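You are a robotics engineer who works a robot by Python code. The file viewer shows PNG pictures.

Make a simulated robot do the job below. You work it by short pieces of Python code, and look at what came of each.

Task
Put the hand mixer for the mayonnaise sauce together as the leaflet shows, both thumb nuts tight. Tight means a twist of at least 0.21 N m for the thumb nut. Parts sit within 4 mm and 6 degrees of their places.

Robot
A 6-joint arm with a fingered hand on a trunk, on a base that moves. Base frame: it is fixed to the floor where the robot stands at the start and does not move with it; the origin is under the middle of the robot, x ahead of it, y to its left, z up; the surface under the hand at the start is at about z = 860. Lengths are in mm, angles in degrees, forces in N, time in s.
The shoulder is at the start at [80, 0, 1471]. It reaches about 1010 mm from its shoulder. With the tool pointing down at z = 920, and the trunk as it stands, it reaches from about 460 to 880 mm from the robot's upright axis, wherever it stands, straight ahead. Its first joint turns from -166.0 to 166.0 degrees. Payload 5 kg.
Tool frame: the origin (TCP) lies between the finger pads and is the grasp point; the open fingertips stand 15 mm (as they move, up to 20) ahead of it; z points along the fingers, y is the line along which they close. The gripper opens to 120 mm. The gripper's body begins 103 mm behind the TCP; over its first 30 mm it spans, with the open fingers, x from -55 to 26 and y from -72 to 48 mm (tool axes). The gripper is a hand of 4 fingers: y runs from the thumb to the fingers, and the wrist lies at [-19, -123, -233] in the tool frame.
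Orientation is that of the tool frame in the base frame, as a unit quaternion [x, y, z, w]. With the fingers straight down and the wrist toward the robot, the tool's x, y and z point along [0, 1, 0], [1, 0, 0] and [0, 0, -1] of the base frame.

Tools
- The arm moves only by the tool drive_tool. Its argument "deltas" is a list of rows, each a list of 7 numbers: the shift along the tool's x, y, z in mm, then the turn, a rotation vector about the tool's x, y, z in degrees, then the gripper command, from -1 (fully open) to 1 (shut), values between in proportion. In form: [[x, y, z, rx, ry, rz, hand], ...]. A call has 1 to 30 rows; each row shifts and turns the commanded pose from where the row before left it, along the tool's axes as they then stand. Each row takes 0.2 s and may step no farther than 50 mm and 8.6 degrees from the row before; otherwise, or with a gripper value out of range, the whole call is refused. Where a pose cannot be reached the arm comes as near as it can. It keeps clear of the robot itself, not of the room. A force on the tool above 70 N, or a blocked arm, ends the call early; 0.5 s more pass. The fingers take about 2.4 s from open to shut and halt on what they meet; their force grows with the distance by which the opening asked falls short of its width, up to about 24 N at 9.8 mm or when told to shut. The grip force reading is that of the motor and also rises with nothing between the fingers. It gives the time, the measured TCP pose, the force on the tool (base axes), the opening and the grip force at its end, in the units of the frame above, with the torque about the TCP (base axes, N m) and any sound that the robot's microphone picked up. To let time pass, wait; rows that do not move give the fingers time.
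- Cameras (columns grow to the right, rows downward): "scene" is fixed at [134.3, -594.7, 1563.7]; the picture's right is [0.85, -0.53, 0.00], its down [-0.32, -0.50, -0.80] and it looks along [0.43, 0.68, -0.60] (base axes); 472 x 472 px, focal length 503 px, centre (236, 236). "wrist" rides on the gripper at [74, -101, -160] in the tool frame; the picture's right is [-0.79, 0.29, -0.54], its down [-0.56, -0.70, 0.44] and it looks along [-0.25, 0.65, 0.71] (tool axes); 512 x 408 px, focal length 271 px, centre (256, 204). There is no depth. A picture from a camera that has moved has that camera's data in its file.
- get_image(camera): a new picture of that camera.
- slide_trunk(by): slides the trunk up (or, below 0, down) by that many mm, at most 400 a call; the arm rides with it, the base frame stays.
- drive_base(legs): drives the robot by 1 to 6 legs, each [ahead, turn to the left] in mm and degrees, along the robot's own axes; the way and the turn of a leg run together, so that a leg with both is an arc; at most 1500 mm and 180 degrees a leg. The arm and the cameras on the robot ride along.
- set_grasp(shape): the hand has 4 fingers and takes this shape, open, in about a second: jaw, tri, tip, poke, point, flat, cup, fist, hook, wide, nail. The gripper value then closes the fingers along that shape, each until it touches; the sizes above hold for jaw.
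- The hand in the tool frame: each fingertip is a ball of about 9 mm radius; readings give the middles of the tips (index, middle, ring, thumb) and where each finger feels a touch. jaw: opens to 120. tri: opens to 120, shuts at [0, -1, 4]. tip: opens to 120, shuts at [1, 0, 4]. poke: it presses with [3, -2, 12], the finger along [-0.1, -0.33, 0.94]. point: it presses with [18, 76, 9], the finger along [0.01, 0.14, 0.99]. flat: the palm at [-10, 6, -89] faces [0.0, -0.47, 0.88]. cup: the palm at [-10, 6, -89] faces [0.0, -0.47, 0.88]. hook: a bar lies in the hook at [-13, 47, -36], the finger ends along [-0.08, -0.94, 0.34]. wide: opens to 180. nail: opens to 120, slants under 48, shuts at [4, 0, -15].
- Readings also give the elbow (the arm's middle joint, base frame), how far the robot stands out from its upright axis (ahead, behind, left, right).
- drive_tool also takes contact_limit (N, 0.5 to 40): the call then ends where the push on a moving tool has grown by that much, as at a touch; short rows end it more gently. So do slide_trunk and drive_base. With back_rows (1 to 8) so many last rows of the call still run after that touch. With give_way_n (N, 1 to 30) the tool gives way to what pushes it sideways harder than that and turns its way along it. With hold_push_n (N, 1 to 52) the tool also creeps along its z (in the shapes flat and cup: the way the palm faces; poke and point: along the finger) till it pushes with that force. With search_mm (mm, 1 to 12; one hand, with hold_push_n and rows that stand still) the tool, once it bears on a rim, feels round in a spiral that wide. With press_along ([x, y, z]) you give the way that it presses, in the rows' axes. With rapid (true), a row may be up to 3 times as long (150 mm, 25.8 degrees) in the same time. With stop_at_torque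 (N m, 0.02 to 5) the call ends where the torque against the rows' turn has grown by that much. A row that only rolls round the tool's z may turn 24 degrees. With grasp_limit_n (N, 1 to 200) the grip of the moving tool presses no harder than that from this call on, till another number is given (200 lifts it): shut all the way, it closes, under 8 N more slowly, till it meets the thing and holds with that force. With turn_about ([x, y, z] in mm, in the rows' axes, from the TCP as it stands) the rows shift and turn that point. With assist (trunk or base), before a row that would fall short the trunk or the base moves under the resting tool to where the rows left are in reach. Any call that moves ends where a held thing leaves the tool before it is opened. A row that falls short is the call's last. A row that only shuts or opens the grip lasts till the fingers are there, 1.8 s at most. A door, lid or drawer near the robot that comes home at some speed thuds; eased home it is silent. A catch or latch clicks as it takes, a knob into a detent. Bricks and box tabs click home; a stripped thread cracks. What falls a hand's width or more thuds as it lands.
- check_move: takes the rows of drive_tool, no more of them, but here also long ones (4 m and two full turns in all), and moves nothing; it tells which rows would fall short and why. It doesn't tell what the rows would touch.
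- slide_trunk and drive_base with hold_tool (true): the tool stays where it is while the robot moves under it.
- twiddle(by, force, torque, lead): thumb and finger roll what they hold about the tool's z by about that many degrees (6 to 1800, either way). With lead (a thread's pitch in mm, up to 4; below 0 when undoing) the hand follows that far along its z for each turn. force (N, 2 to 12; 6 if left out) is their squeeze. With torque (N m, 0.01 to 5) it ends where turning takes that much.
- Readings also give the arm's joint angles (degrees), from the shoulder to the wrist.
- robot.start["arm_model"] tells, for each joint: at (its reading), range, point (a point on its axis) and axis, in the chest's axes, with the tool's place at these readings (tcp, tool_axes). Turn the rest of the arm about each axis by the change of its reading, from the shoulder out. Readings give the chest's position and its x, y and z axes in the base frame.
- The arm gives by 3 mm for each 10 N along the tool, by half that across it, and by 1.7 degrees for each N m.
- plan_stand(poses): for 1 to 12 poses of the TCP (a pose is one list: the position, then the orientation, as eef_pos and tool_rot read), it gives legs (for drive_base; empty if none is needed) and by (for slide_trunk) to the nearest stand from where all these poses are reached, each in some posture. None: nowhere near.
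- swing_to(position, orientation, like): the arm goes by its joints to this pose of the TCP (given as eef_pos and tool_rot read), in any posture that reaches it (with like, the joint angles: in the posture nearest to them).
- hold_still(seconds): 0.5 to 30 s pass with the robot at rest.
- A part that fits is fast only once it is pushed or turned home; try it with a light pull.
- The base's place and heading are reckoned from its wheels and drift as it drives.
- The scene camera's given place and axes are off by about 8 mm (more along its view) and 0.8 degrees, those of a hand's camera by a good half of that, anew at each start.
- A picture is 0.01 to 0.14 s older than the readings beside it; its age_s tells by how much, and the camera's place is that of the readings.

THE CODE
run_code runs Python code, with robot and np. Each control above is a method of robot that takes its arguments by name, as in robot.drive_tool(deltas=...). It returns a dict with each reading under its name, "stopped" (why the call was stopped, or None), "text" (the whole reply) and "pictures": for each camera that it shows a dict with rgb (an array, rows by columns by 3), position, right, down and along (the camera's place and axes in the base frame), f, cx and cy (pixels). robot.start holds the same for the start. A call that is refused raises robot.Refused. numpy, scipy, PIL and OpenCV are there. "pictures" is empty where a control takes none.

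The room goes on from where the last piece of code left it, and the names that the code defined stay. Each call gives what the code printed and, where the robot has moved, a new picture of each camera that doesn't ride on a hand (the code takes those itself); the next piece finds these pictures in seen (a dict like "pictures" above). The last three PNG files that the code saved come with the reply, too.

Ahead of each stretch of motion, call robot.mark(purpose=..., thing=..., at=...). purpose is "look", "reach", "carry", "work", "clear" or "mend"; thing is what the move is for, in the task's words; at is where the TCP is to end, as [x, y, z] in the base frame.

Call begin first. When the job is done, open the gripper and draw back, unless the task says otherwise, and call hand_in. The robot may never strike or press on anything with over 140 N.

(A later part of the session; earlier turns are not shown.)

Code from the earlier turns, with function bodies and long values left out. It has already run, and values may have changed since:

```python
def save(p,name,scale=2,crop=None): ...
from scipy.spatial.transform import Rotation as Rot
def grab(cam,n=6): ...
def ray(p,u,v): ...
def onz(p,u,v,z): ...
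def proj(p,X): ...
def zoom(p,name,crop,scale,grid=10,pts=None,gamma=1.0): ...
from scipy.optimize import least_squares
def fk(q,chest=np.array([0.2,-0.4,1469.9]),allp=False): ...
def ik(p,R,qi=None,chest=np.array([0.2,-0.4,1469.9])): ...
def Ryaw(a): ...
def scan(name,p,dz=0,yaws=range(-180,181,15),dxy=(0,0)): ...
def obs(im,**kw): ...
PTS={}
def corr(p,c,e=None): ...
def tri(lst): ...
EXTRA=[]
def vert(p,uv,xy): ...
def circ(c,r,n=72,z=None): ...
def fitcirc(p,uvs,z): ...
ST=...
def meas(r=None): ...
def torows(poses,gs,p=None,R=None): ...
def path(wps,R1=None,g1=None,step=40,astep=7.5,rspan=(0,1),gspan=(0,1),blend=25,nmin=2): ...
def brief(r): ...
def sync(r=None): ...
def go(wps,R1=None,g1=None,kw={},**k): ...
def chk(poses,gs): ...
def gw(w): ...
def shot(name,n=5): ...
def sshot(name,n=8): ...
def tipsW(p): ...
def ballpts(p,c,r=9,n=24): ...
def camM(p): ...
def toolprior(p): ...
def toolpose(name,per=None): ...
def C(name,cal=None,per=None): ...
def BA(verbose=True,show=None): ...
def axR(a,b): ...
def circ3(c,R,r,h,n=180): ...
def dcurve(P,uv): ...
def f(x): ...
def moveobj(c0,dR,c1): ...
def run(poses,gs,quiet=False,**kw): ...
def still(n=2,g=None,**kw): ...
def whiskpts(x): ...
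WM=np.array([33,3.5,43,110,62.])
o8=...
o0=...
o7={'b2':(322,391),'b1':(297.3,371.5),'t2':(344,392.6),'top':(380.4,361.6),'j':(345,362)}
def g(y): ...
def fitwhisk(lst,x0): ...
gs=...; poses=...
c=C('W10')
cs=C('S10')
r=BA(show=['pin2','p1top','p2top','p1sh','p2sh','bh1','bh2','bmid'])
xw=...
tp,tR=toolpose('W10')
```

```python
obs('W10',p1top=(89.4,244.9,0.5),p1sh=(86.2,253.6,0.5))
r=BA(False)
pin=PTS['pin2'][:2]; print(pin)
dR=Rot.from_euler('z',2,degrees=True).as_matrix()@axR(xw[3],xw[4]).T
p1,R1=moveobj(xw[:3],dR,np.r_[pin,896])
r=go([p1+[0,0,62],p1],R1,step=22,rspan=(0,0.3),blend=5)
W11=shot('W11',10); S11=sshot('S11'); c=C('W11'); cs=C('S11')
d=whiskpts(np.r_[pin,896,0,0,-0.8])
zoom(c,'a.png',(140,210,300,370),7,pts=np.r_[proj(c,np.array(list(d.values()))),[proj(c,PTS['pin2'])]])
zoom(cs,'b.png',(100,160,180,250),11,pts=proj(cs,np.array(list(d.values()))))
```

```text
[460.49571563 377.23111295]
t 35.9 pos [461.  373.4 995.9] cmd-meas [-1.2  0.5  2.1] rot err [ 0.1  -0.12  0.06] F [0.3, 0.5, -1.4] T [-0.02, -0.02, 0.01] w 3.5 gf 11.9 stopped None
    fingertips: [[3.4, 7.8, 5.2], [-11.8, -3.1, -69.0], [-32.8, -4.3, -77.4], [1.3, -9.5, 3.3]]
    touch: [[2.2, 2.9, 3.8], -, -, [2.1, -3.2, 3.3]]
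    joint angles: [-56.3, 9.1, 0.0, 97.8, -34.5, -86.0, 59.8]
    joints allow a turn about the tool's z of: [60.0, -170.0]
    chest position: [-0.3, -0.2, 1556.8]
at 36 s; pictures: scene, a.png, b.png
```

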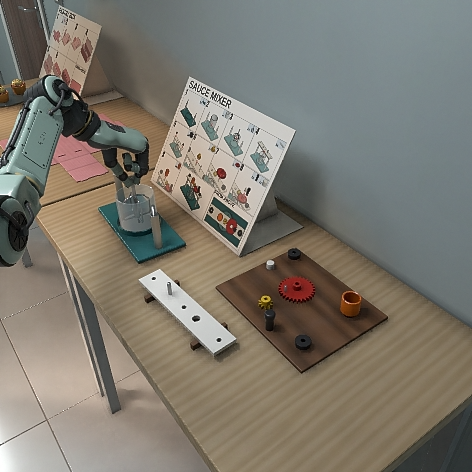

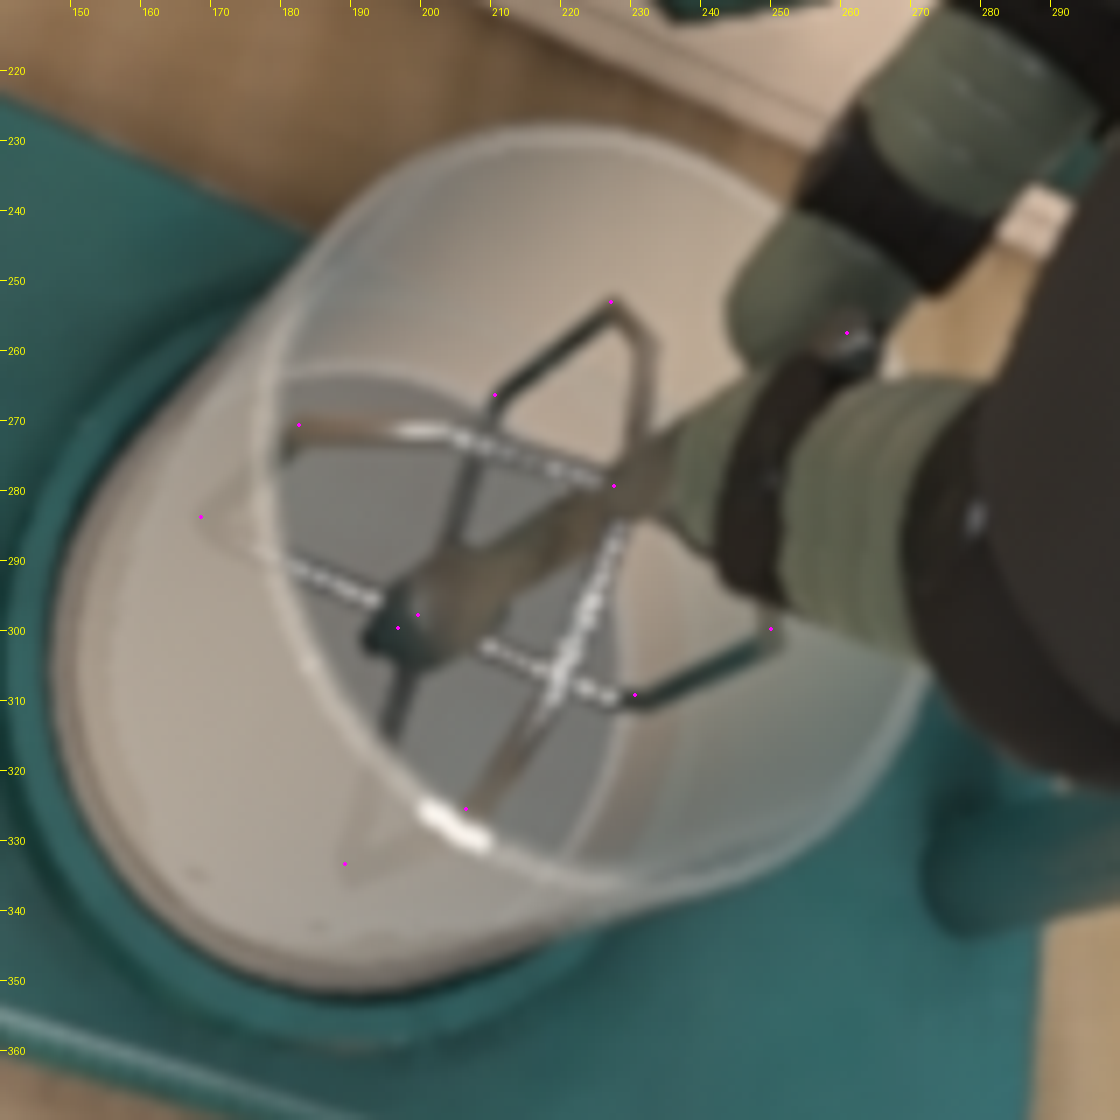

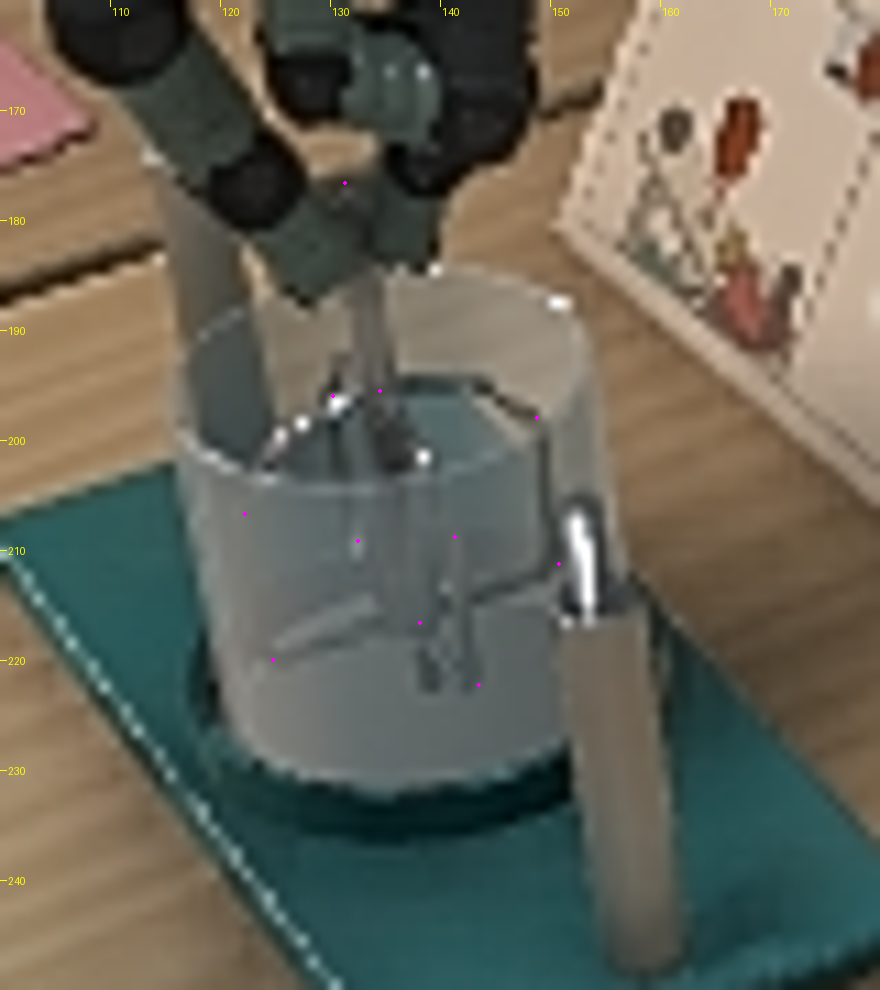

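```python
def fitring(name,uvs,z,r=None):
    return fitcirc(C(name),uvs,z)
print('rim W11',fitring('W11',[(178,277),(184,304),(205,328),(229,336),(258,327),(271,308),(195,238),(220,228.5),(248,238),(182,254)],957))
print('rim W10',fitring('W10',[(155,305),(158,319),(175,338),(195,345),(220,337),(236.5,300),(225,268),(197,254.7),(175,262),(160,278)],957))
xw=fitwhisk([('W11',{'b1':(169,284.7),'t1':(182.3,271.5),'b0':(210.3,267.5),'t0':(227.5,253.3),'b2':(189.3,335.5),'b3':(231,310.7),'t3':(251,301.7),'j':(228.5,280),'top':(261,258.7)}),('S11',{'b0':(150,212),'t0':(149,198.3),'b3':(142.5,222.3),'b2':(124,220.5)})],np.r_[pin,896,0,0,0.])
tp,tR=toolpose('W11'); print('tool',tp,'foot in tool',tR.T@(xw[:3]-tp))
```

```text
rim W11 (array([462.38956802, 375.92437355]), np.float64(44.044247091082084))
rim W10 (array([461.21602208, 376.47680938]), np.float64(43.941522312738336))
whisk [459.12 376.9  896.58  -0.16   0.3   -1.06] [-0.3  0.4  0.4  0.2  0.7  0.1 -0.   0.9 -0.1 -0.5 -0.   0.  -0.6 -0.5 -0.6  0.5  0.3 -0.4  0.4 -0.6 -0.6 -0.2  0.5  0.   0.3 -0.5] [0.25 0.25 0.5  0.25 0.25 0.3 ]
tool [460.55932892 373.58123565 996.45782088] foot in tool [ 0.46122264 -7.12667026 99.69111152]
at 36 s; pictures: none, as the robot has not moved
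```

```python
p0=ST['p']+[1.6,0.3,0]
poses=[(p0-[0,0,d],ST['R']) for d in (3,6,9,12,15,18,21,23.5)]
r=run(poses,[ST['g']]*len(poses),contact_limit=3)
W12=shot('W12',10); S12=sshot('S12'); c=C('W12'); cs=C('S12')
d=whiskpts(np.r_[460.7,377.2,876,0,0,-0.8])
zoom(c,'a.png',(140,210,300,370),7,pts=np.r_[proj(c,np.array(list(d.values()))),[proj(c,PTS['pin2'])]])
zoom(cs,'b.png',(100,160,180,250),11,pts=proj(cs,np.array(list(d.values()))))
```

```text
t 38.0 pos [462.6 376.  978.5] cmd-meas [-1.2 -1.8  0. ] rot err [ 0.1  -0.12  0.06] F [0.1, 0.5, -0.7] T [-0.02, -0.01, -0.01] w 3.9 gf 12.4 stopped stopped in row 8: the force on the tool changed by as much as was asked; the commanded pose now lies on the row's line, as far along as the tool got
    fingertips: [[3.4, 7.8, 5.2], [-11.8, -3.1, -69.0], [-32.8, -4.3, -77.4], [1.3, -9.5, 3.3]]
    touch: [[2.7, 3.7, 3.9], -, -, [2.3, -2.9, 2.7]]
    joint angles: [-56.2, 8.9, 0.0, 95.2, -34.6, -83.5, 61.3]
    joints allow a turn about the tool's z of: [60.0, -200.0]
    chest position: [0.0, 0.2, 1556.8]
    stopped in row 8: the force on the tool changed by as much as was asked; the commanded pose now lies on the row's line, as far along as the tool got
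at 38 s; pictures: scene, a.png, b.png
```

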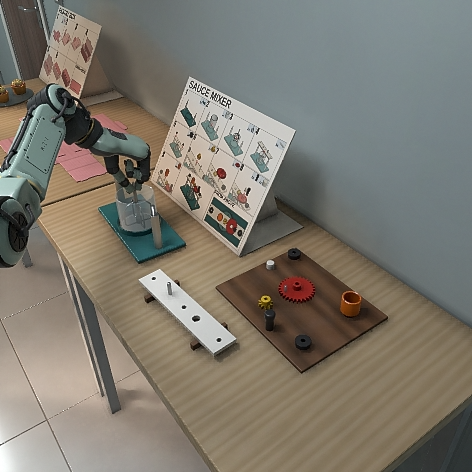

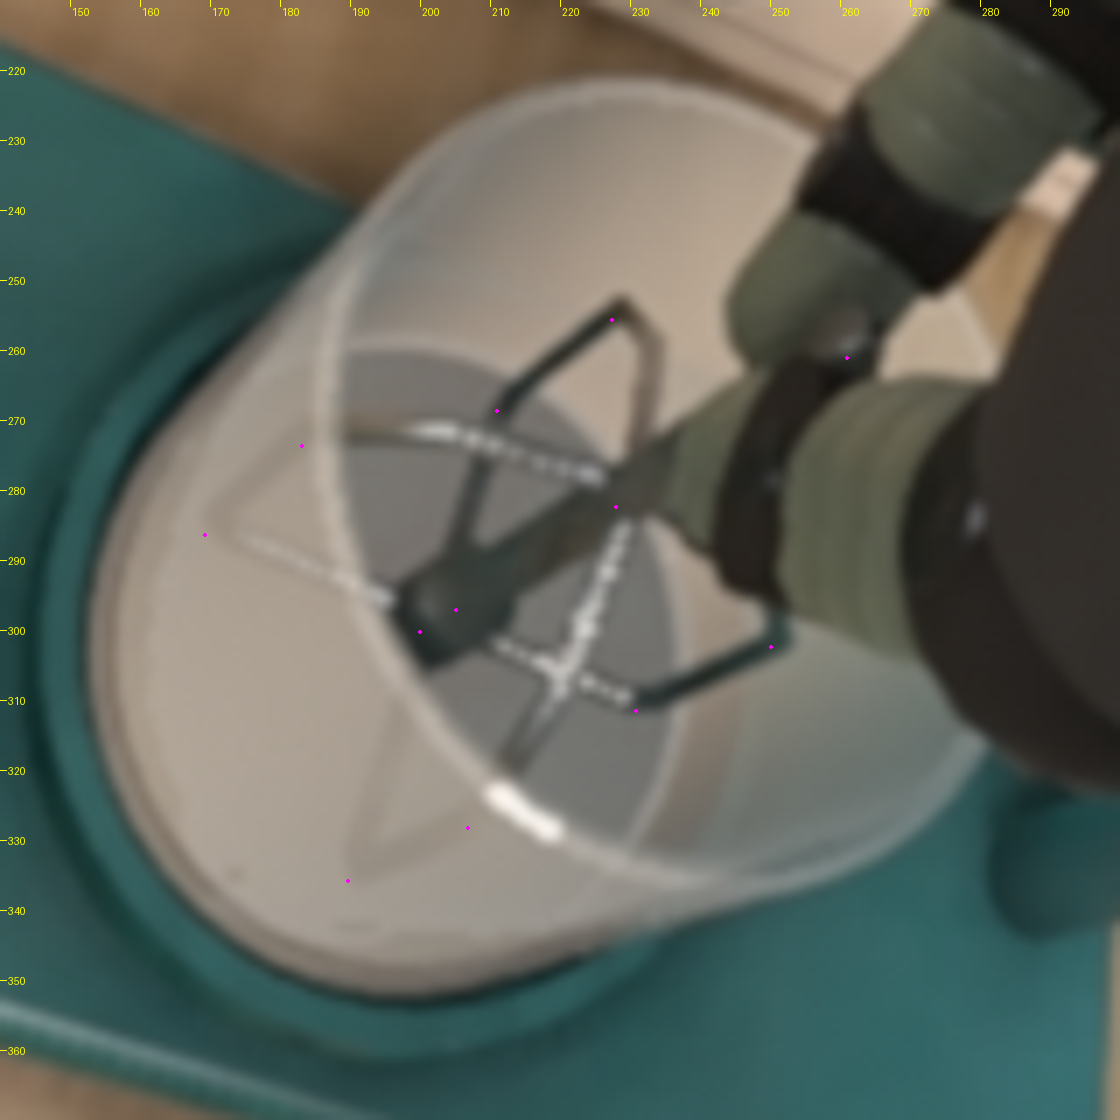

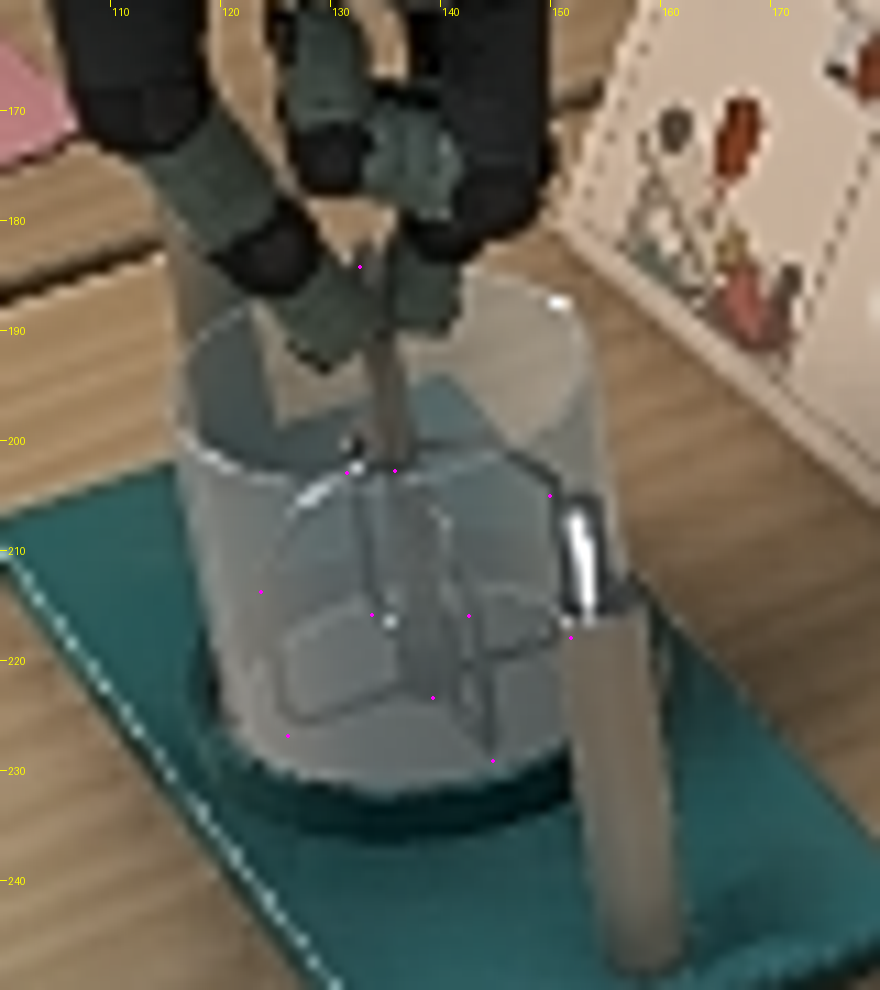

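```python
robot.mark(purpose='work',thing='whisk',at=[461,375,976])
ST['p'][2]=979.5
r=still(5,hold_push_n=4,press_along=(ST['R'].T@[0,0,-1.]).tolist())
W13=shot('W13',6); c=C('W13'); print(toolpose('W13')[0])
zoom(c,'a.png',(140,210,300,370),7,pts=np.r_[proj(c,np.array(list(d.values()))),[proj(c,PTS['pin2'])]])
```

```text
t 39.2 pos [461.4 374.1 978.4] cmd-meas [-0.   0.1  1.1] rot err [-0.05  0.05  0.06] F [-0.9, -1.1, 3.5] T [0.01, -0.01, 0.03] w 3.9 gf 12.3 stopped None
    mean force: [0.06, 0.06, 2.55]
    fingertips: [[3.4, 7.8, 5.2], [-11.8, -3.1, -69.0], [-32.8, -4.3, -77.4], [1.3, -9.5, 3.3]]
    touch: [[1.9, 2.9, 3.9], -, -, [2.0, -3.5, 3.1]]
    joint angles: [-56.2, 8.8, 0.0, 95.1, -34.7, -83.3, 61.5]
    joints allow a turn about the tool's z of: [70.0, -200.0]
    chest position: [-0.7, -0.3, 1556.8]
[461.57129203 373.83921373 978.50000911]
at 39 s; pictures: scene, a.png
```

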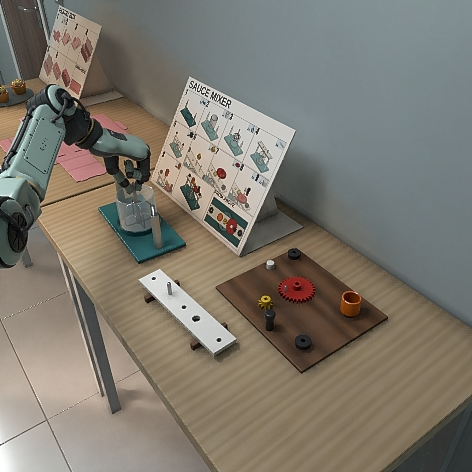

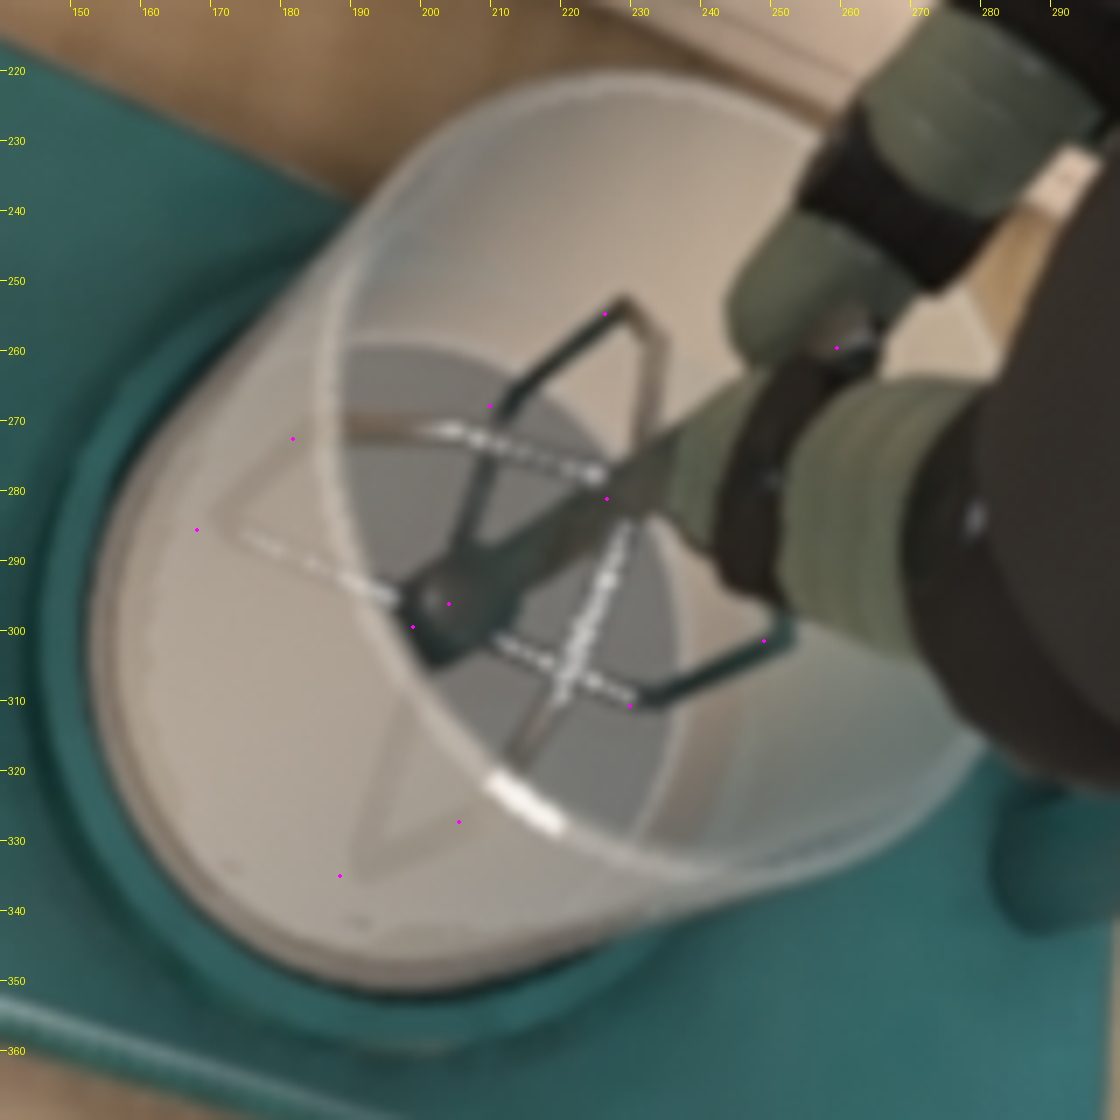

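```python
CH=np.array([-0.2,0,1557.])
def zmax(x,y,yaw,R=None):
    q=None
    for a in np.linspace(0,yaw,10): q,e=ik(np.array([x,y,960.]),Ryaw(a),q,CH)
    best=None
    for z in range(960,1080,4):
        q,e=ik(np.array([x,y,z*1.]),Ryaw(yaw) if R is None else R,q,CH)
        if e>0.3: break
        best=(z,q.round(0))
    return best
for y in (378,385,392,400):
    print(y,[(a,(zmax(461,y,a) or [None])[0]) for a in (120,140,160,170,179.6)])
for tilt in (-2,2):
    print('tilt y',tilt,zmax(461,382,179.6,axR(0,tilt)@Ryaw(179.6)),'tilt x',zmax(461,382,179.6,axR(tilt,0)@Ryaw(179.6)))
zoom(C('S0'),'a.png',(130,262,245,365),10)
```

```text
378 [(120, 1076), (140, 1068), (160, 1016), (170, 1000), (179.6, 992)]
385 [(120, 1076), (140, 1072), (160, 1020), (170, 1004), (179.6, 996)]
392 [(120, 1076), (140, 1076), (160, 1028), (170, 1012), (179.6, 1004)]
400 [(120, 1076), (140, 1076), (160, 1032), (170, 1020), (179.6, 1012)]
tilt y -2 (992, array([ -39.,   42.,    0.,   47.,   24., -115., -136.])) tilt x (996, array([ -39.,   45.,    0.,   41.,   23., -114., -136.]))
tilt y 2 (1000, array([ -38.,   45.,    0.,   40.,   26., -115., -137.])) tilt x (992, array([ -38.,   42.,    0.,   45.,   26., -115., -137.]))
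at 39 s; pictures: a.png
```

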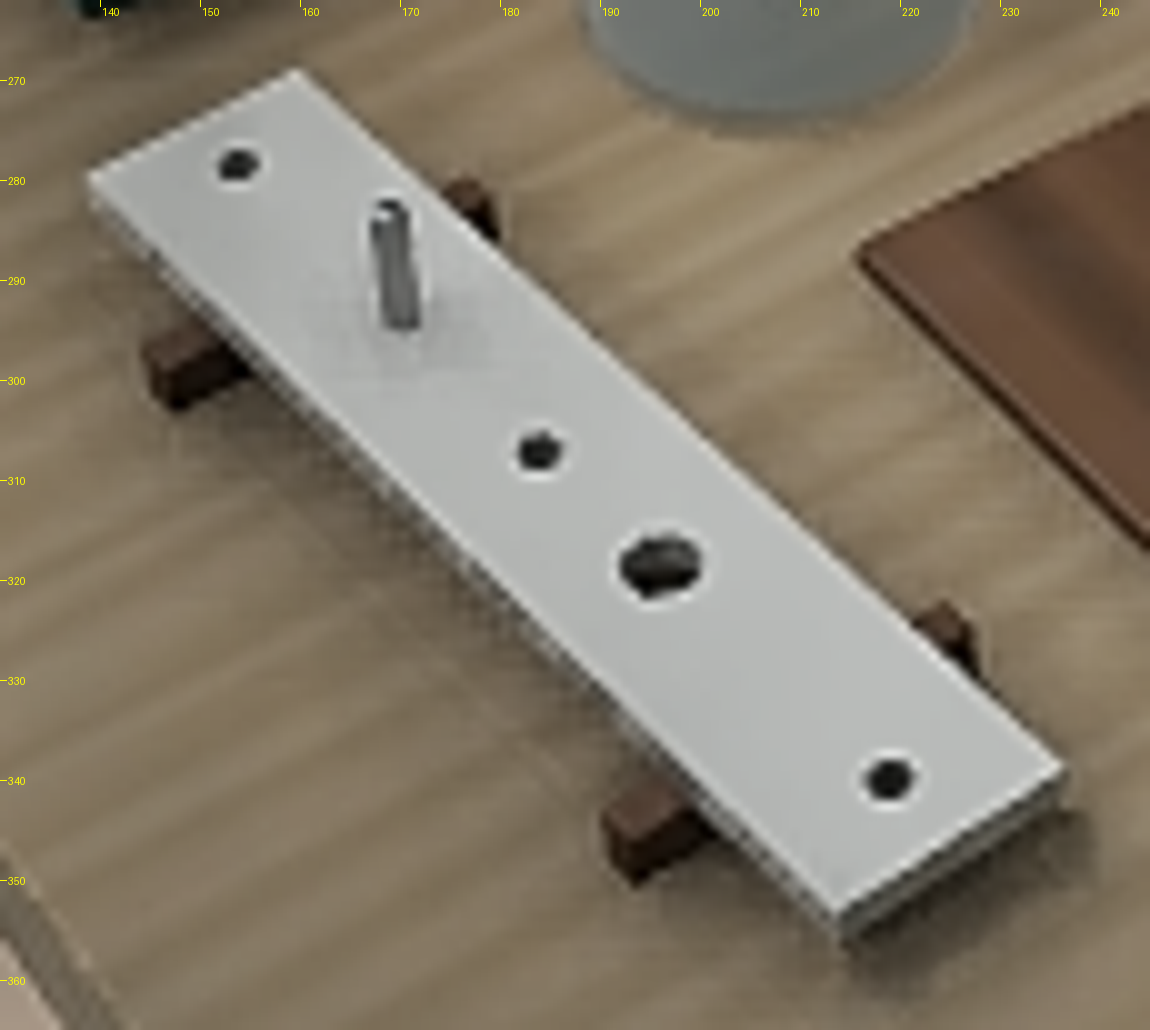

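```python
for y in (378,386,394,402):
    poses=[(np.array([461,y,1020.]),Ryaw(a)) for a in (30,70,110,140)]+[(np.array([461,y,1000.]),Ryaw(160)),(np.array([461,y,970.]),Ryaw(179.6))]+[(np.array([461,y,z*1.]),Ryaw(179.6)) for z in (965,985,995,1000,1005,1010,1015,1020)]
    r=robot.check_move(deltas=torows(poses,[0]*len(poses))); print(y,r['text'][:600]); print()
```

```text
378 would fall short: row 10, 11, 12, 13, 14 (row 10: joint 5 at its end (1 is at the shoulder); short by 5.0 mm and 0.0 degrees; no clear posture reaches the last pose from here; it does with the base 450.0 mm ahead and 0.0 to the left; it does with the tool turned by [0.0, -30.0, 0.0] degrees about the base axes; with assist the robot looks for a place from which the rows are in reach)
fingertips at the last pose, as now bent (base frame): [[454.0, 375.0, 1014.0], [465.0, 390.0, 1088.0], [467.0, 411.0, 1096.0], [472.0, 377.0, 1016.0]]

386 would fall short: row 11, 12, 13, 14 (row 11: joint 5 at its end (1 is at the shoulder); short by 3.0 mm and 0.0 degrees; no clear posture reaches the last pose from here; it does with the base 450.0 mm ahead and 0.0 to the left; it does with the tool turned by [0.0, -30.0, 0.0] degrees about the base axes; with assist the robot looks for a place from which the rows are in reach)
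fingertips at the last pose, as now bent (base frame): [[454.0, 383.0, 1014.0], [465.0, 398.0, 1088.0], [467.0, 419.0, 1096.0], [472.0, 385.0, 1016.0]]

394 would fall short: row 13, 14 (row 13: joint 5 at its end (1 is at the shoulder); short by 6.0 mm and 0.0 degrees; no clear posture reaches the last pose from here; it does with the base 450.0 mm ahead and 0.0 to the left; it does with the tool turned by [0.0, -30.0, 0.0] degrees about the base axes; with assist the robot looks for a place from which the rows are in reach)
fingertips at the last pose, as now bent (base frame): [[454.0, 391.0, 1014.0], [465.0, 406.0, 1088.0], [467.0, 427.0, 1096.0], [472.0, 393.0, 1016.0]]

402 every row is in reach
fingertips at the last pose, as now bent (base frame): [[454.0, 399.0, 1014.0], [465.0, 414.0, 1088.0], [467.0, 435.0, 1096.0], [472.0, 401.0, 1016.0]]
at 39 s; pictures: scene
```

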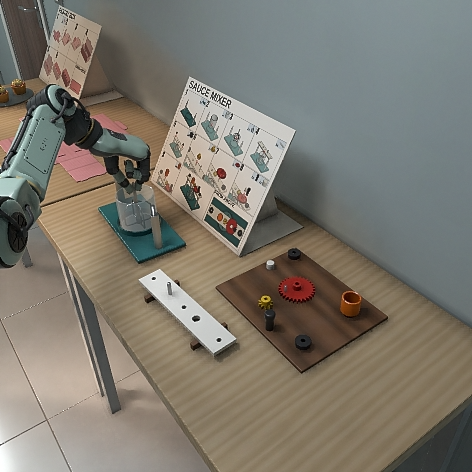

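```python
robot.mark(purpose='clear',thing='whisk',at=[461,374,1020])
r=still(1,gw(30),quiet=True); print(r['gripper_width'],r['fingertips'])
bax=PTS['bh1']-PTS['bh2']; bax[2]=0; bax/=np.linalg.norm(bax); byaw=np.degrees(np.arctan2(bax[1],bax[0]))-90
bc=(PTS['bh1']+PTS['bh2']+PTS['bmid'])/3; print(bc,byaw)
print('rest',[((onz(C('W7'),*uv,872)-bc)@bax).round(1) for uv in [(137,298),(147.5,298),(113,387),(125.5,387)]])
Rb=Ryaw(byaw)@Rot.from_euler('y',4,degrees=True).as_matrix()
gb=bc-19*bax; gb[2]=882.2
robot.mark(purpose='reach',thing='bridge',at=gb.round(1).tolist())
poses,gs=path([ST['p']+[0,0,50],(430,170,1028),np.r_[gb[:2],950]],Rb,g1=gw(90),blend=30,rspan=(0.15,1),gspan=(0.15,0.8))
chk(poses,gs)
r=run(poses,gs)
r=robot.set_grasp(shape='jaw'); ST['last']=r; ST['g']=-1; brief(r)
W14=shot('W14',10); S14=sshot('S14'); c=C('W14'); cs=C('S14')
zoom(c,'a.png',(0,0,512,408),2.4,grid=20,pts=proj(c,np.array(list(PTS.values()))))
d=whiskpts(np.r_[460.7,377.2,878.7,0,0,-0.8])
zoom(cs,'b.png',(100,160,180,250),11,pts=proj(cs,np.array(list(d.values()))))
```

```text
32.0 [[0.4, 24.8, 5.1], [-10.7, -4.9, -59.0], [-32.7, -7.3, -66.9], [-0.1, -25.3, 2.8]]
[414.16762754  57.70135429 882.26270056] 6.835933858141658
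rest [np.float64(-74.0), np.float64(-84.4), np.float64(-75.0), np.float64(-85.6)]
would fall short: row 9, 10, 11, 12, 13 (row 9: the arm would meet the robot's body; short by 29.0 mm and 1.0 degrees; the last pose is in reach with the trunk moved by -150.0 mm; with assist the robot looks for a place from which the rows are in reach)
fingertips at the last pose, as now bent (base frame): [[442.0, 43.0, 944.0], [414.0, 23.0, 1008.0], [413.0, 1.0, 1012.0], [392.0, 36.0, 946.0]]
t 43.0 pos [ 428.5  149.2 1013.7] cmd-meas [ -12.1 -110.4  -63.7] rot err [0.86 1.06 5.74] F [-0.2, 1.0, 0.1] T [0.02, 0.03, 0.01] w 72.2 gf 0.0 stopped None
    fingertips: [[0.4, 45.2, 5.2], [-11.3, -5.1, -55.4], [-32.7, -7.3, -66.9], [-0.9, -46.1, 4.0]]
    joint angles: [-27.5, -16.8, 0.0, 128.2, -14.0, -75.8, 26.4]
    out of reach, approached as far as the arm can: row 9 (row 9: the arm would meet the robot's body; short by 30.0 mm and 1.0 degrees)
    joints allow a turn about the tool's z of: [60.0, 0.0]
    chest position: [0.2, 0.4, 1556.8]
t 44.0 pos [ 428.5  149.  1013.8] cmd-meas [ -12.1 -110.2  -63.8] rot err [0.86 1.06 5.82] F [0.3, -0.1, 0.4] T [0.02, 0.0, -0.02] w 117.2 gf 0.0 stopped None
    fingertips: [[8.5, 67.8, 4.7], [-13.7, 64.8, 4.7], [-36.1, 59.9, 1.6], [0.5, -69.6, 2.5]]
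    joint angles: [-27.6, -16.7, 0.0, 128.1, -14.1, -75.9, 26.5]
    chest position: [-0.2, -0.2, 1556.8]
at 44 s; pictures: scene, a.png, b.png
```

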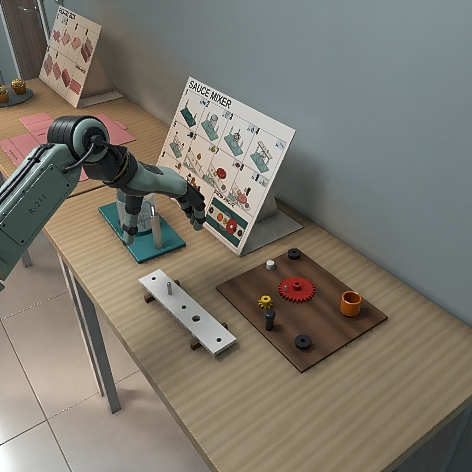

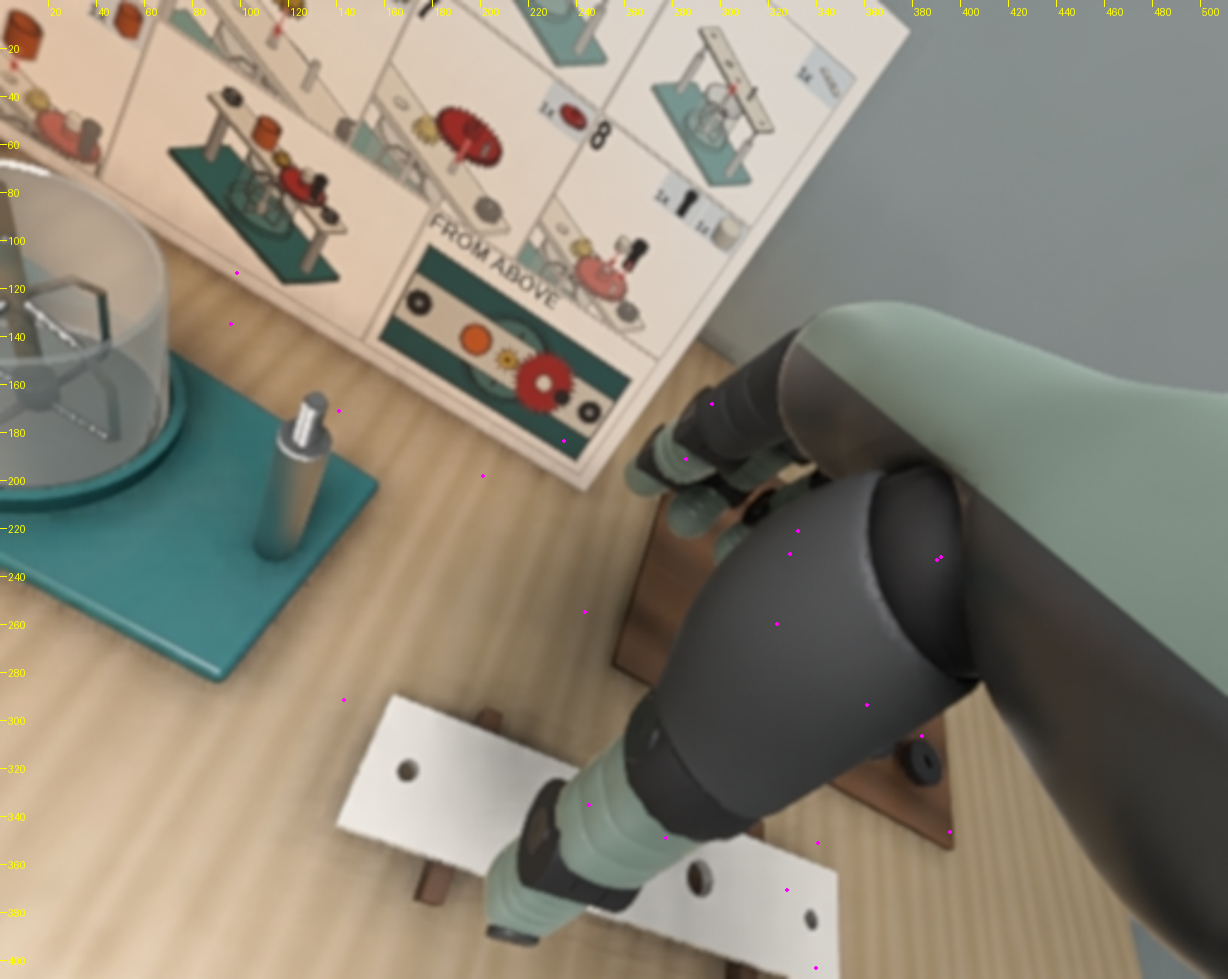

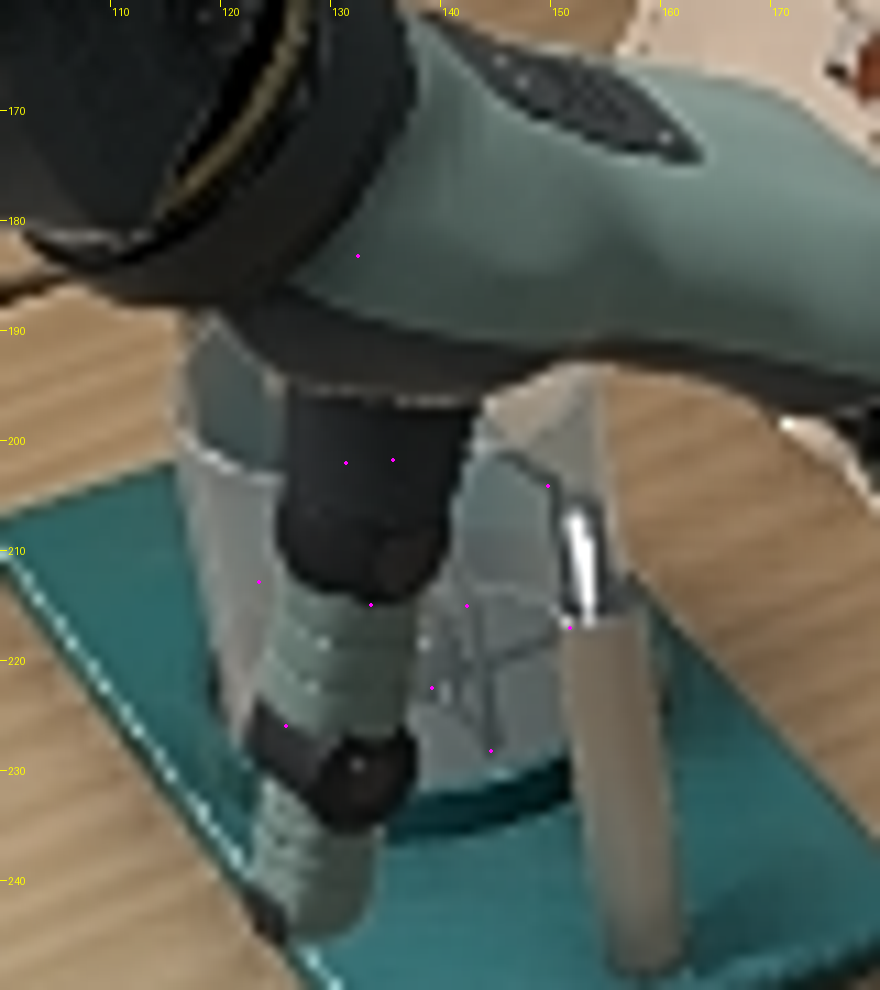

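```python
W14['usecmd']=False; W14.pop('tp',None); sync()
def ok(poses,gs,verbose=True):
    t=robot.check_move(deltas=torows(poses,gs)[:30])['text']
    good=t.startswith('every row')
    if verbose and not good: print(t[:420])
    return good
def run_checked(poses,gs,**kw):
    assert ok(poses,gs),'not in reach'
    return run(poses,gs,**kw)
def go(wps,R1=None,g1=None,kw={},**k):
    return run_checked(*path(wps,R1,g1,**k),**kw)
for z in (1015,1030,1045,1060,1075):
    q,e=ik(np.r_[gb[:2],z],Rb,None,CH); print(z,q.round(1),round(e,2))
    print(ok(*path([np.r_[gb[:2],z]],Rb)))
    print(ok(*path([(ST['p'][0]+10,ST['p'][1]-20,z),np.r_[gb[:2],z]],Rb)))
c=C('W14')
zoom(c,'a.png',(100,150,260,360),5.5,pts=proj(c,np.array(list(PTS.values()))))
zoom(c,'b.png',(270,290,410,408),8,pts=proj(c,np.array(list(PTS.values()))))
```

```text
1015 [  2.9 -21.5   0.  131.8   9.3 -74.3  -8. ] 0.0
would fall short: row 1, 2, 3, 4 (row 1: the arm would meet the robot's body; short by 19.0 mm and 1.0 degrees; the last pose is in reach with the trunk moved by -100.0 mm; with assist the robot looks for a place from which the rows are in reach)
fingertips at the last pose, as now bent (base frame): [[482.0, 56.0, 1012.0], [483.0, 34.0, 1009.0], [481.0, 12.0, 1011.0], [348.0, 32.0, 1012.0]]
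False
would fall short: row 1, 2, 3, 4 (row 1: the arm would meet the robot's body; short by 19.0 mm and 1.0 degrees; the last pose is in reach with the trunk moved by -100.0 mm; with assist the robot looks for a place from which the rows are in reach)
fingertips at the last pose, as now bent (base frame): [[482.0, 56.0, 1012.0], [483.0, 34.0, 1009.0], [481.0, 12.0, 1011.0], [348.0, 32.0, 1012.0]]
False
1030 [  2.9 -20.8   0.  134.    9.2 -77.1  -7.5] 0.0
would fall short: row 1, 2, 3, 4 (row 1: the arm would meet the robot's body; short by 20.0 mm and 1.0 degrees; no clear posture reaches the last pose from here; it does with the base -100.0 mm ahead and 0.0 to the left; it does with the tool turned by [-2.0, 15.0, 1.0] degrees about the base axes; with assist the robot looks for a place from which the rows are in reach)
fingertips at the last pose, as now bent (base
False
would fall short: row 2, 3, 4 (row 2: the arm would meet the robot's body; short by 33.0 mm and 2.0 degrees; no clear posture reaches the last pose from here; it does with the base -100.0 mm ahead and 0.0 to the left; it does with the tool turned by [-2.0, 15.0, 1.0] degrees about the base axes; with assist the robot looks for a place from which the rows are in reach)
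fingertips at the last pose, as now bent (base fr
False
1045 [  2.9 -20.    0.  136.1   9.1 -80.   -7. ] 0.0
would fall short: row 1, 2, 3, 4 (row 1: the arm would meet the robot's body; short by 20.0 mm and 1.0 degrees; the last pose is in reach with the trunk moved by -50.0 mm; with assist the robot looks for a place from which the rows are in reach)
fingertips at the last pose, as now bent (base frame): [[482.0, 56.0, 1042.0], [483.0, 34.0, 1039.0], [481.0, 12.0, 1041.0], [348.0, 32.0, 1042.0]]
False
would fall short: row 3, 4, 5 (row 3: the arm would meet the robot's body; short by 28.0 mm and 1.0 degrees; the last pose is in reach with the trunk moved by -50.0 mm; with assist the robot looks for a place from which the rows are in reach)
fingertips at the last pose, as now bent (base frame): [[482.0, 56.0, 1042.0], [483.0, 34.0, 1039.0], [481.0, 12.0, 1041.0], [348.0, 32.0, 1042.0]]
False
1060 [  2.9 -19.1   0.  138.2   9.1 -82.9  -6.6] 0.0
would fall short: row 1, 2, 3, 4 (row 1: the arm would meet the robot's body; short by 21.0 mm and 1.0 degrees; the last pose is in reach with the trunk moved by -50.0 mm; with assist the robot looks for a place from which the rows are in reach)
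fingertips at the last pose, as now bent (base frame): [[482.0, 56.0, 1057.0], [483.0, 34.0, 1055.0], [481.0, 12.0, 1056.0], [348.0, 32.0, 1057.0]]
False
would fall short: row 3, 4, 5 (row 3: the arm would meet the robot's body; short by 8.0 mm and 0.0 degrees; the last pose is in reach with the trunk moved by -50.0 mm; with assist the robot looks for a place from which the rows are in reach)
fingertips at the last pose, as now bent (base frame): [[482.0, 56.0, 1057.0], [483.0, 34.0, 1054.0], [481.0, 12.0, 1056.0], [348.0, 32.0, 1057.0]]
False
1075 [  2.9 -18.    0.  140.2   9.  -86.   -6.1] 0.0
would fall short: row 1, 2, 3, 4, 5 (row 1: the arm would meet the robot's body; short by 14.0 mm and 1.0 degrees; the last pose is in reach with the trunk moved by -50.0 mm; with assist the robot looks for a place from which the rows are in reach)
fingertips at the last pose, as now bent (base frame): [[482.0, 56.0, 1072.0], [483.0, 34.0, 1069.0], [481.0, 12.0, 1071.0], [348.0, 32.0, 1072.0]]
False
would fall short: row 5 (row 5: the arm would meet the robot's body; short by 4.0 mm and 0.0 degrees; the last pose is in reach with the trunk moved by -50.0 mm; with assist the robot looks for a place from which the rows are in reach)
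fingertips at the last pose, as now bent (base frame): [[482.0, 56.0, 1072.0], [483.0, 35.0, 1070.0], [481.0, 12.0, 1071.0], [348.0, 32.0, 1072.0]]
False
at 44 s; pictures: scene, a.png, b.png
```

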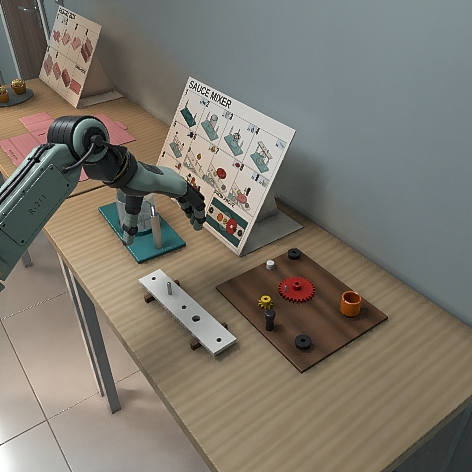

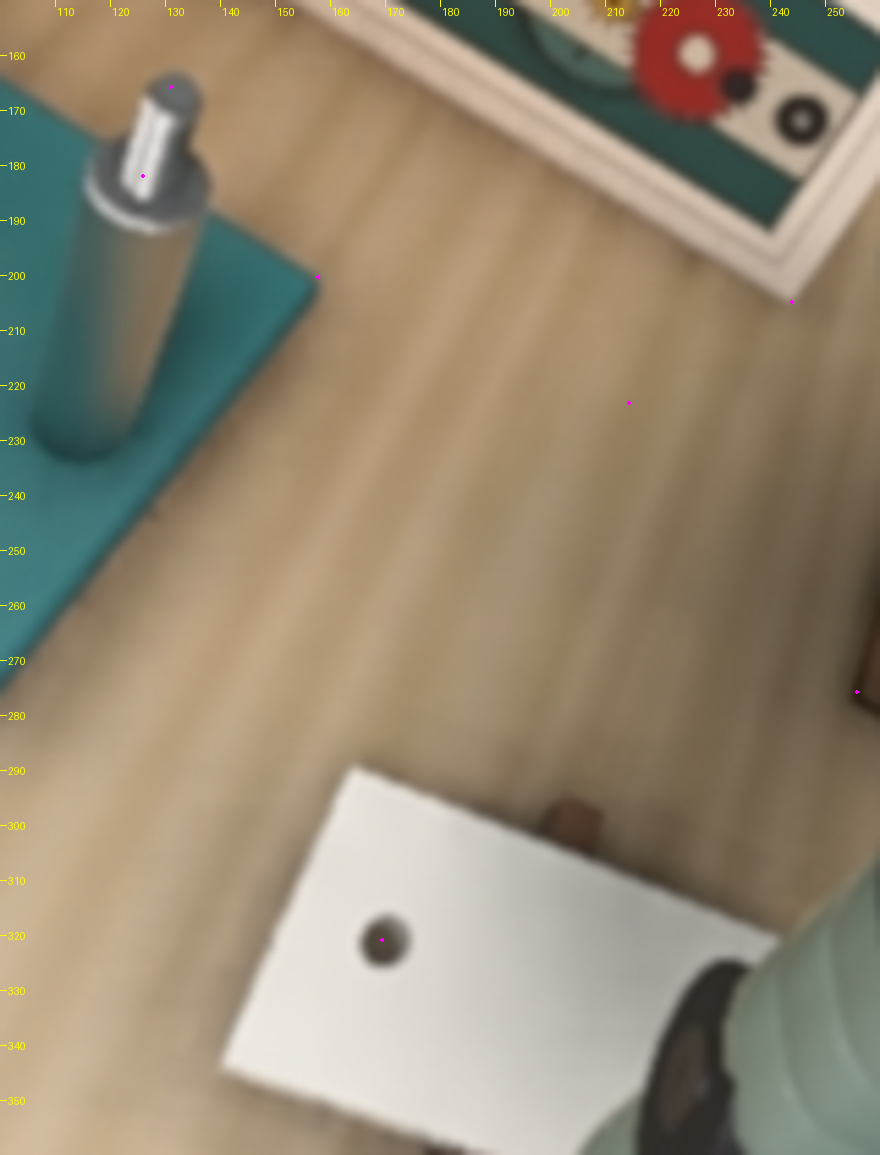

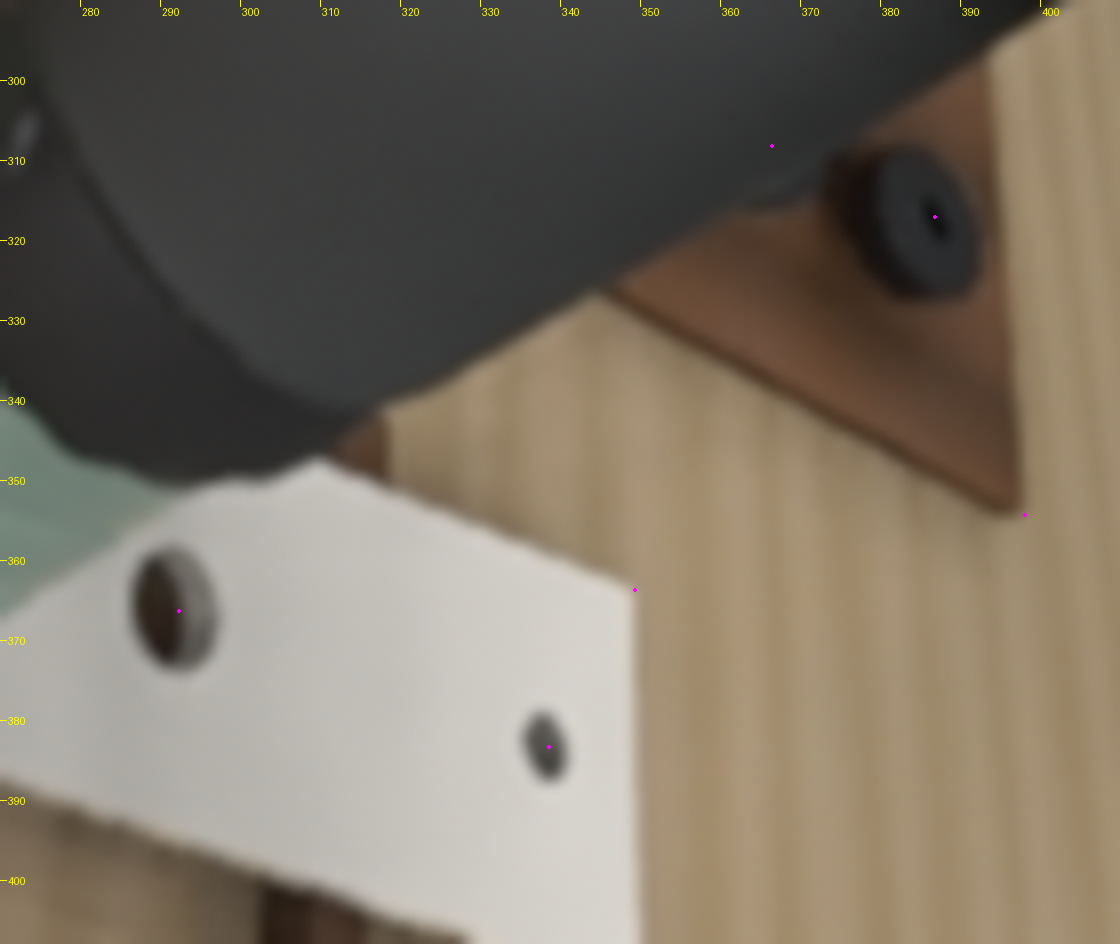

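```python
obs('W14',bh1=(170,321),bbig=(291.8,366.1),bh2=(338.2,383.3),bcA=(349.4,363.3),p2top=(131.7,167.2,0.6),p2sh=(126.8,182.3,0.6),nut2=(386.9,317.1),lfBR=(244,204.7,0.6),tr1=(255.3,276.5,0.7),bcC=(163.7,288.8),bcD=(139.8,344))
obs('S0',bcC=(159.6,268.6),bcD=(138.5,279.6))
EXTRA.append(lambda P: np.array([P[k][2]-P['bmid'][2] for k in ('bh1','bh2','bbig','bcA','bcB','bcC','bcD')])/0.3)
r=BA(show=['bh1','bh2','bmid','bbig','bcA','bcB','bcC','bcD','p1top','p2top'])
bax=PTS['bh1']-PTS['bh2']; bax[2]=0; bax/=np.linalg.norm(bax); byaw=np.degrees(np.arctan2(bax[1],bax[0]))-90
bc=(PTS['bh1']+PTS['bh2']+PTS['bmid'])/3; print(bc,byaw)
bn=np.array([bax[1],-bax[0],0])
for k in ('bh1','bh2','bmid','bbig','bcA','bcB','bcC','bcD'): print(k,((PTS[k]-bc)@bax).round(1),((PTS[k]-bc)@bn).round(1))
Rb=Ryaw(byaw)@Rot.from_euler('y',4,degrees=True).as_matrix()
gb=bc-19*bax; gb[2]=bc[2]
ch=CH-[0,0,215]
for p in [ST['p'],(424,110,975),(420,70,945),np.r_[gb[:2],925],np.r_[gb[:2],915],gb]:
    q,e=ik(np.array(p,float),Rb,None,ch); print(np.round(p),q.round(1),round(e,2),fk(q,ch,True)[2][2].round())
```

```text
cal s [ 0.76 -5.07 -3.4   0.   -0.5   1.29] w [ 0.47 -2.55  3.67 -0.11 -0.4   0.06] sd w [0.57 0.57 0.83 0.11 0.11 0.09]
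bbig [419.2  18.  881.7] [0.7 0.6 0.8]
bcA [456.  -66.9 881.6] [0.7 0.7 0.8]
bcB [404.  -73.4 881.7] [0.7 0.7 0.8]
bcC [425.5 188.5 881.7] [0.8 0.7 0.8]
bcD [372.8 181.7 881.7] [0.7 0.7 0.8]
bh1 [401.3 167.  881.7] [0.7 0.7 0.8]
bh2 [427.5 -51.5 881.6] [0.7 0.6 0.8]
bmid [414.3  57.4 881.7] [0.7 0.6 0.8]
p1top [461.7 487.6 985.6] [0.7 0.6 0.8]
p2top [460.3 267.9 985.6] [0.6 0.5 0.8]
rms 0.43 big []
tobs [ 0.5  0.9 -0.5 -0.  -0.3  0.4  0.1 -0.1  0.4  0.  -0.  -0.2  0.3 -0.8]
[414.39328667  57.64955004 881.68780743] 6.826899443741112
bh1 110.1 0.0
bh2 -109.9 0.0
bmid -0.2 -0.1
bbig -40.0 0.0
bcA -128.7 26.5
bcB -128.9 -25.9
bcC 128.6 26.5
bcD 128.1 -26.5
[ 428.  149. 1014.] [ -23.1    5.5    0.   147.    -7.3 -115.    12.1] 27.96 [151.  30. 941.]
[424 110 975] [ -14.7    0.5    0.   147.    -1.5 -112.     8. ] 20.37 [120.  10. 935.]
[420  70 945] [  -4.8   -6.6    0.   147.     4.9 -104.4    1.9] 14.08 [ 71.  -1. 933.]
[417.  39. 925.] [   3.1  -10.8    0.   147.     9.4 -100.2   -4. ] 5.5 [ 41.   2. 935.]
[417.  39. 915.] [  2.9 -12.6   0.  146.9   9.1 -98.   -4.2] 0.0 [ 29.   2. 936.]
[417.  39. 882.] [  2.9 -16.1   0.  142.9   9.  -90.5  -5.3] 0.0 [  4.   4. 940.]
at 44 s; pictures: none, as the robot has not moved
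```

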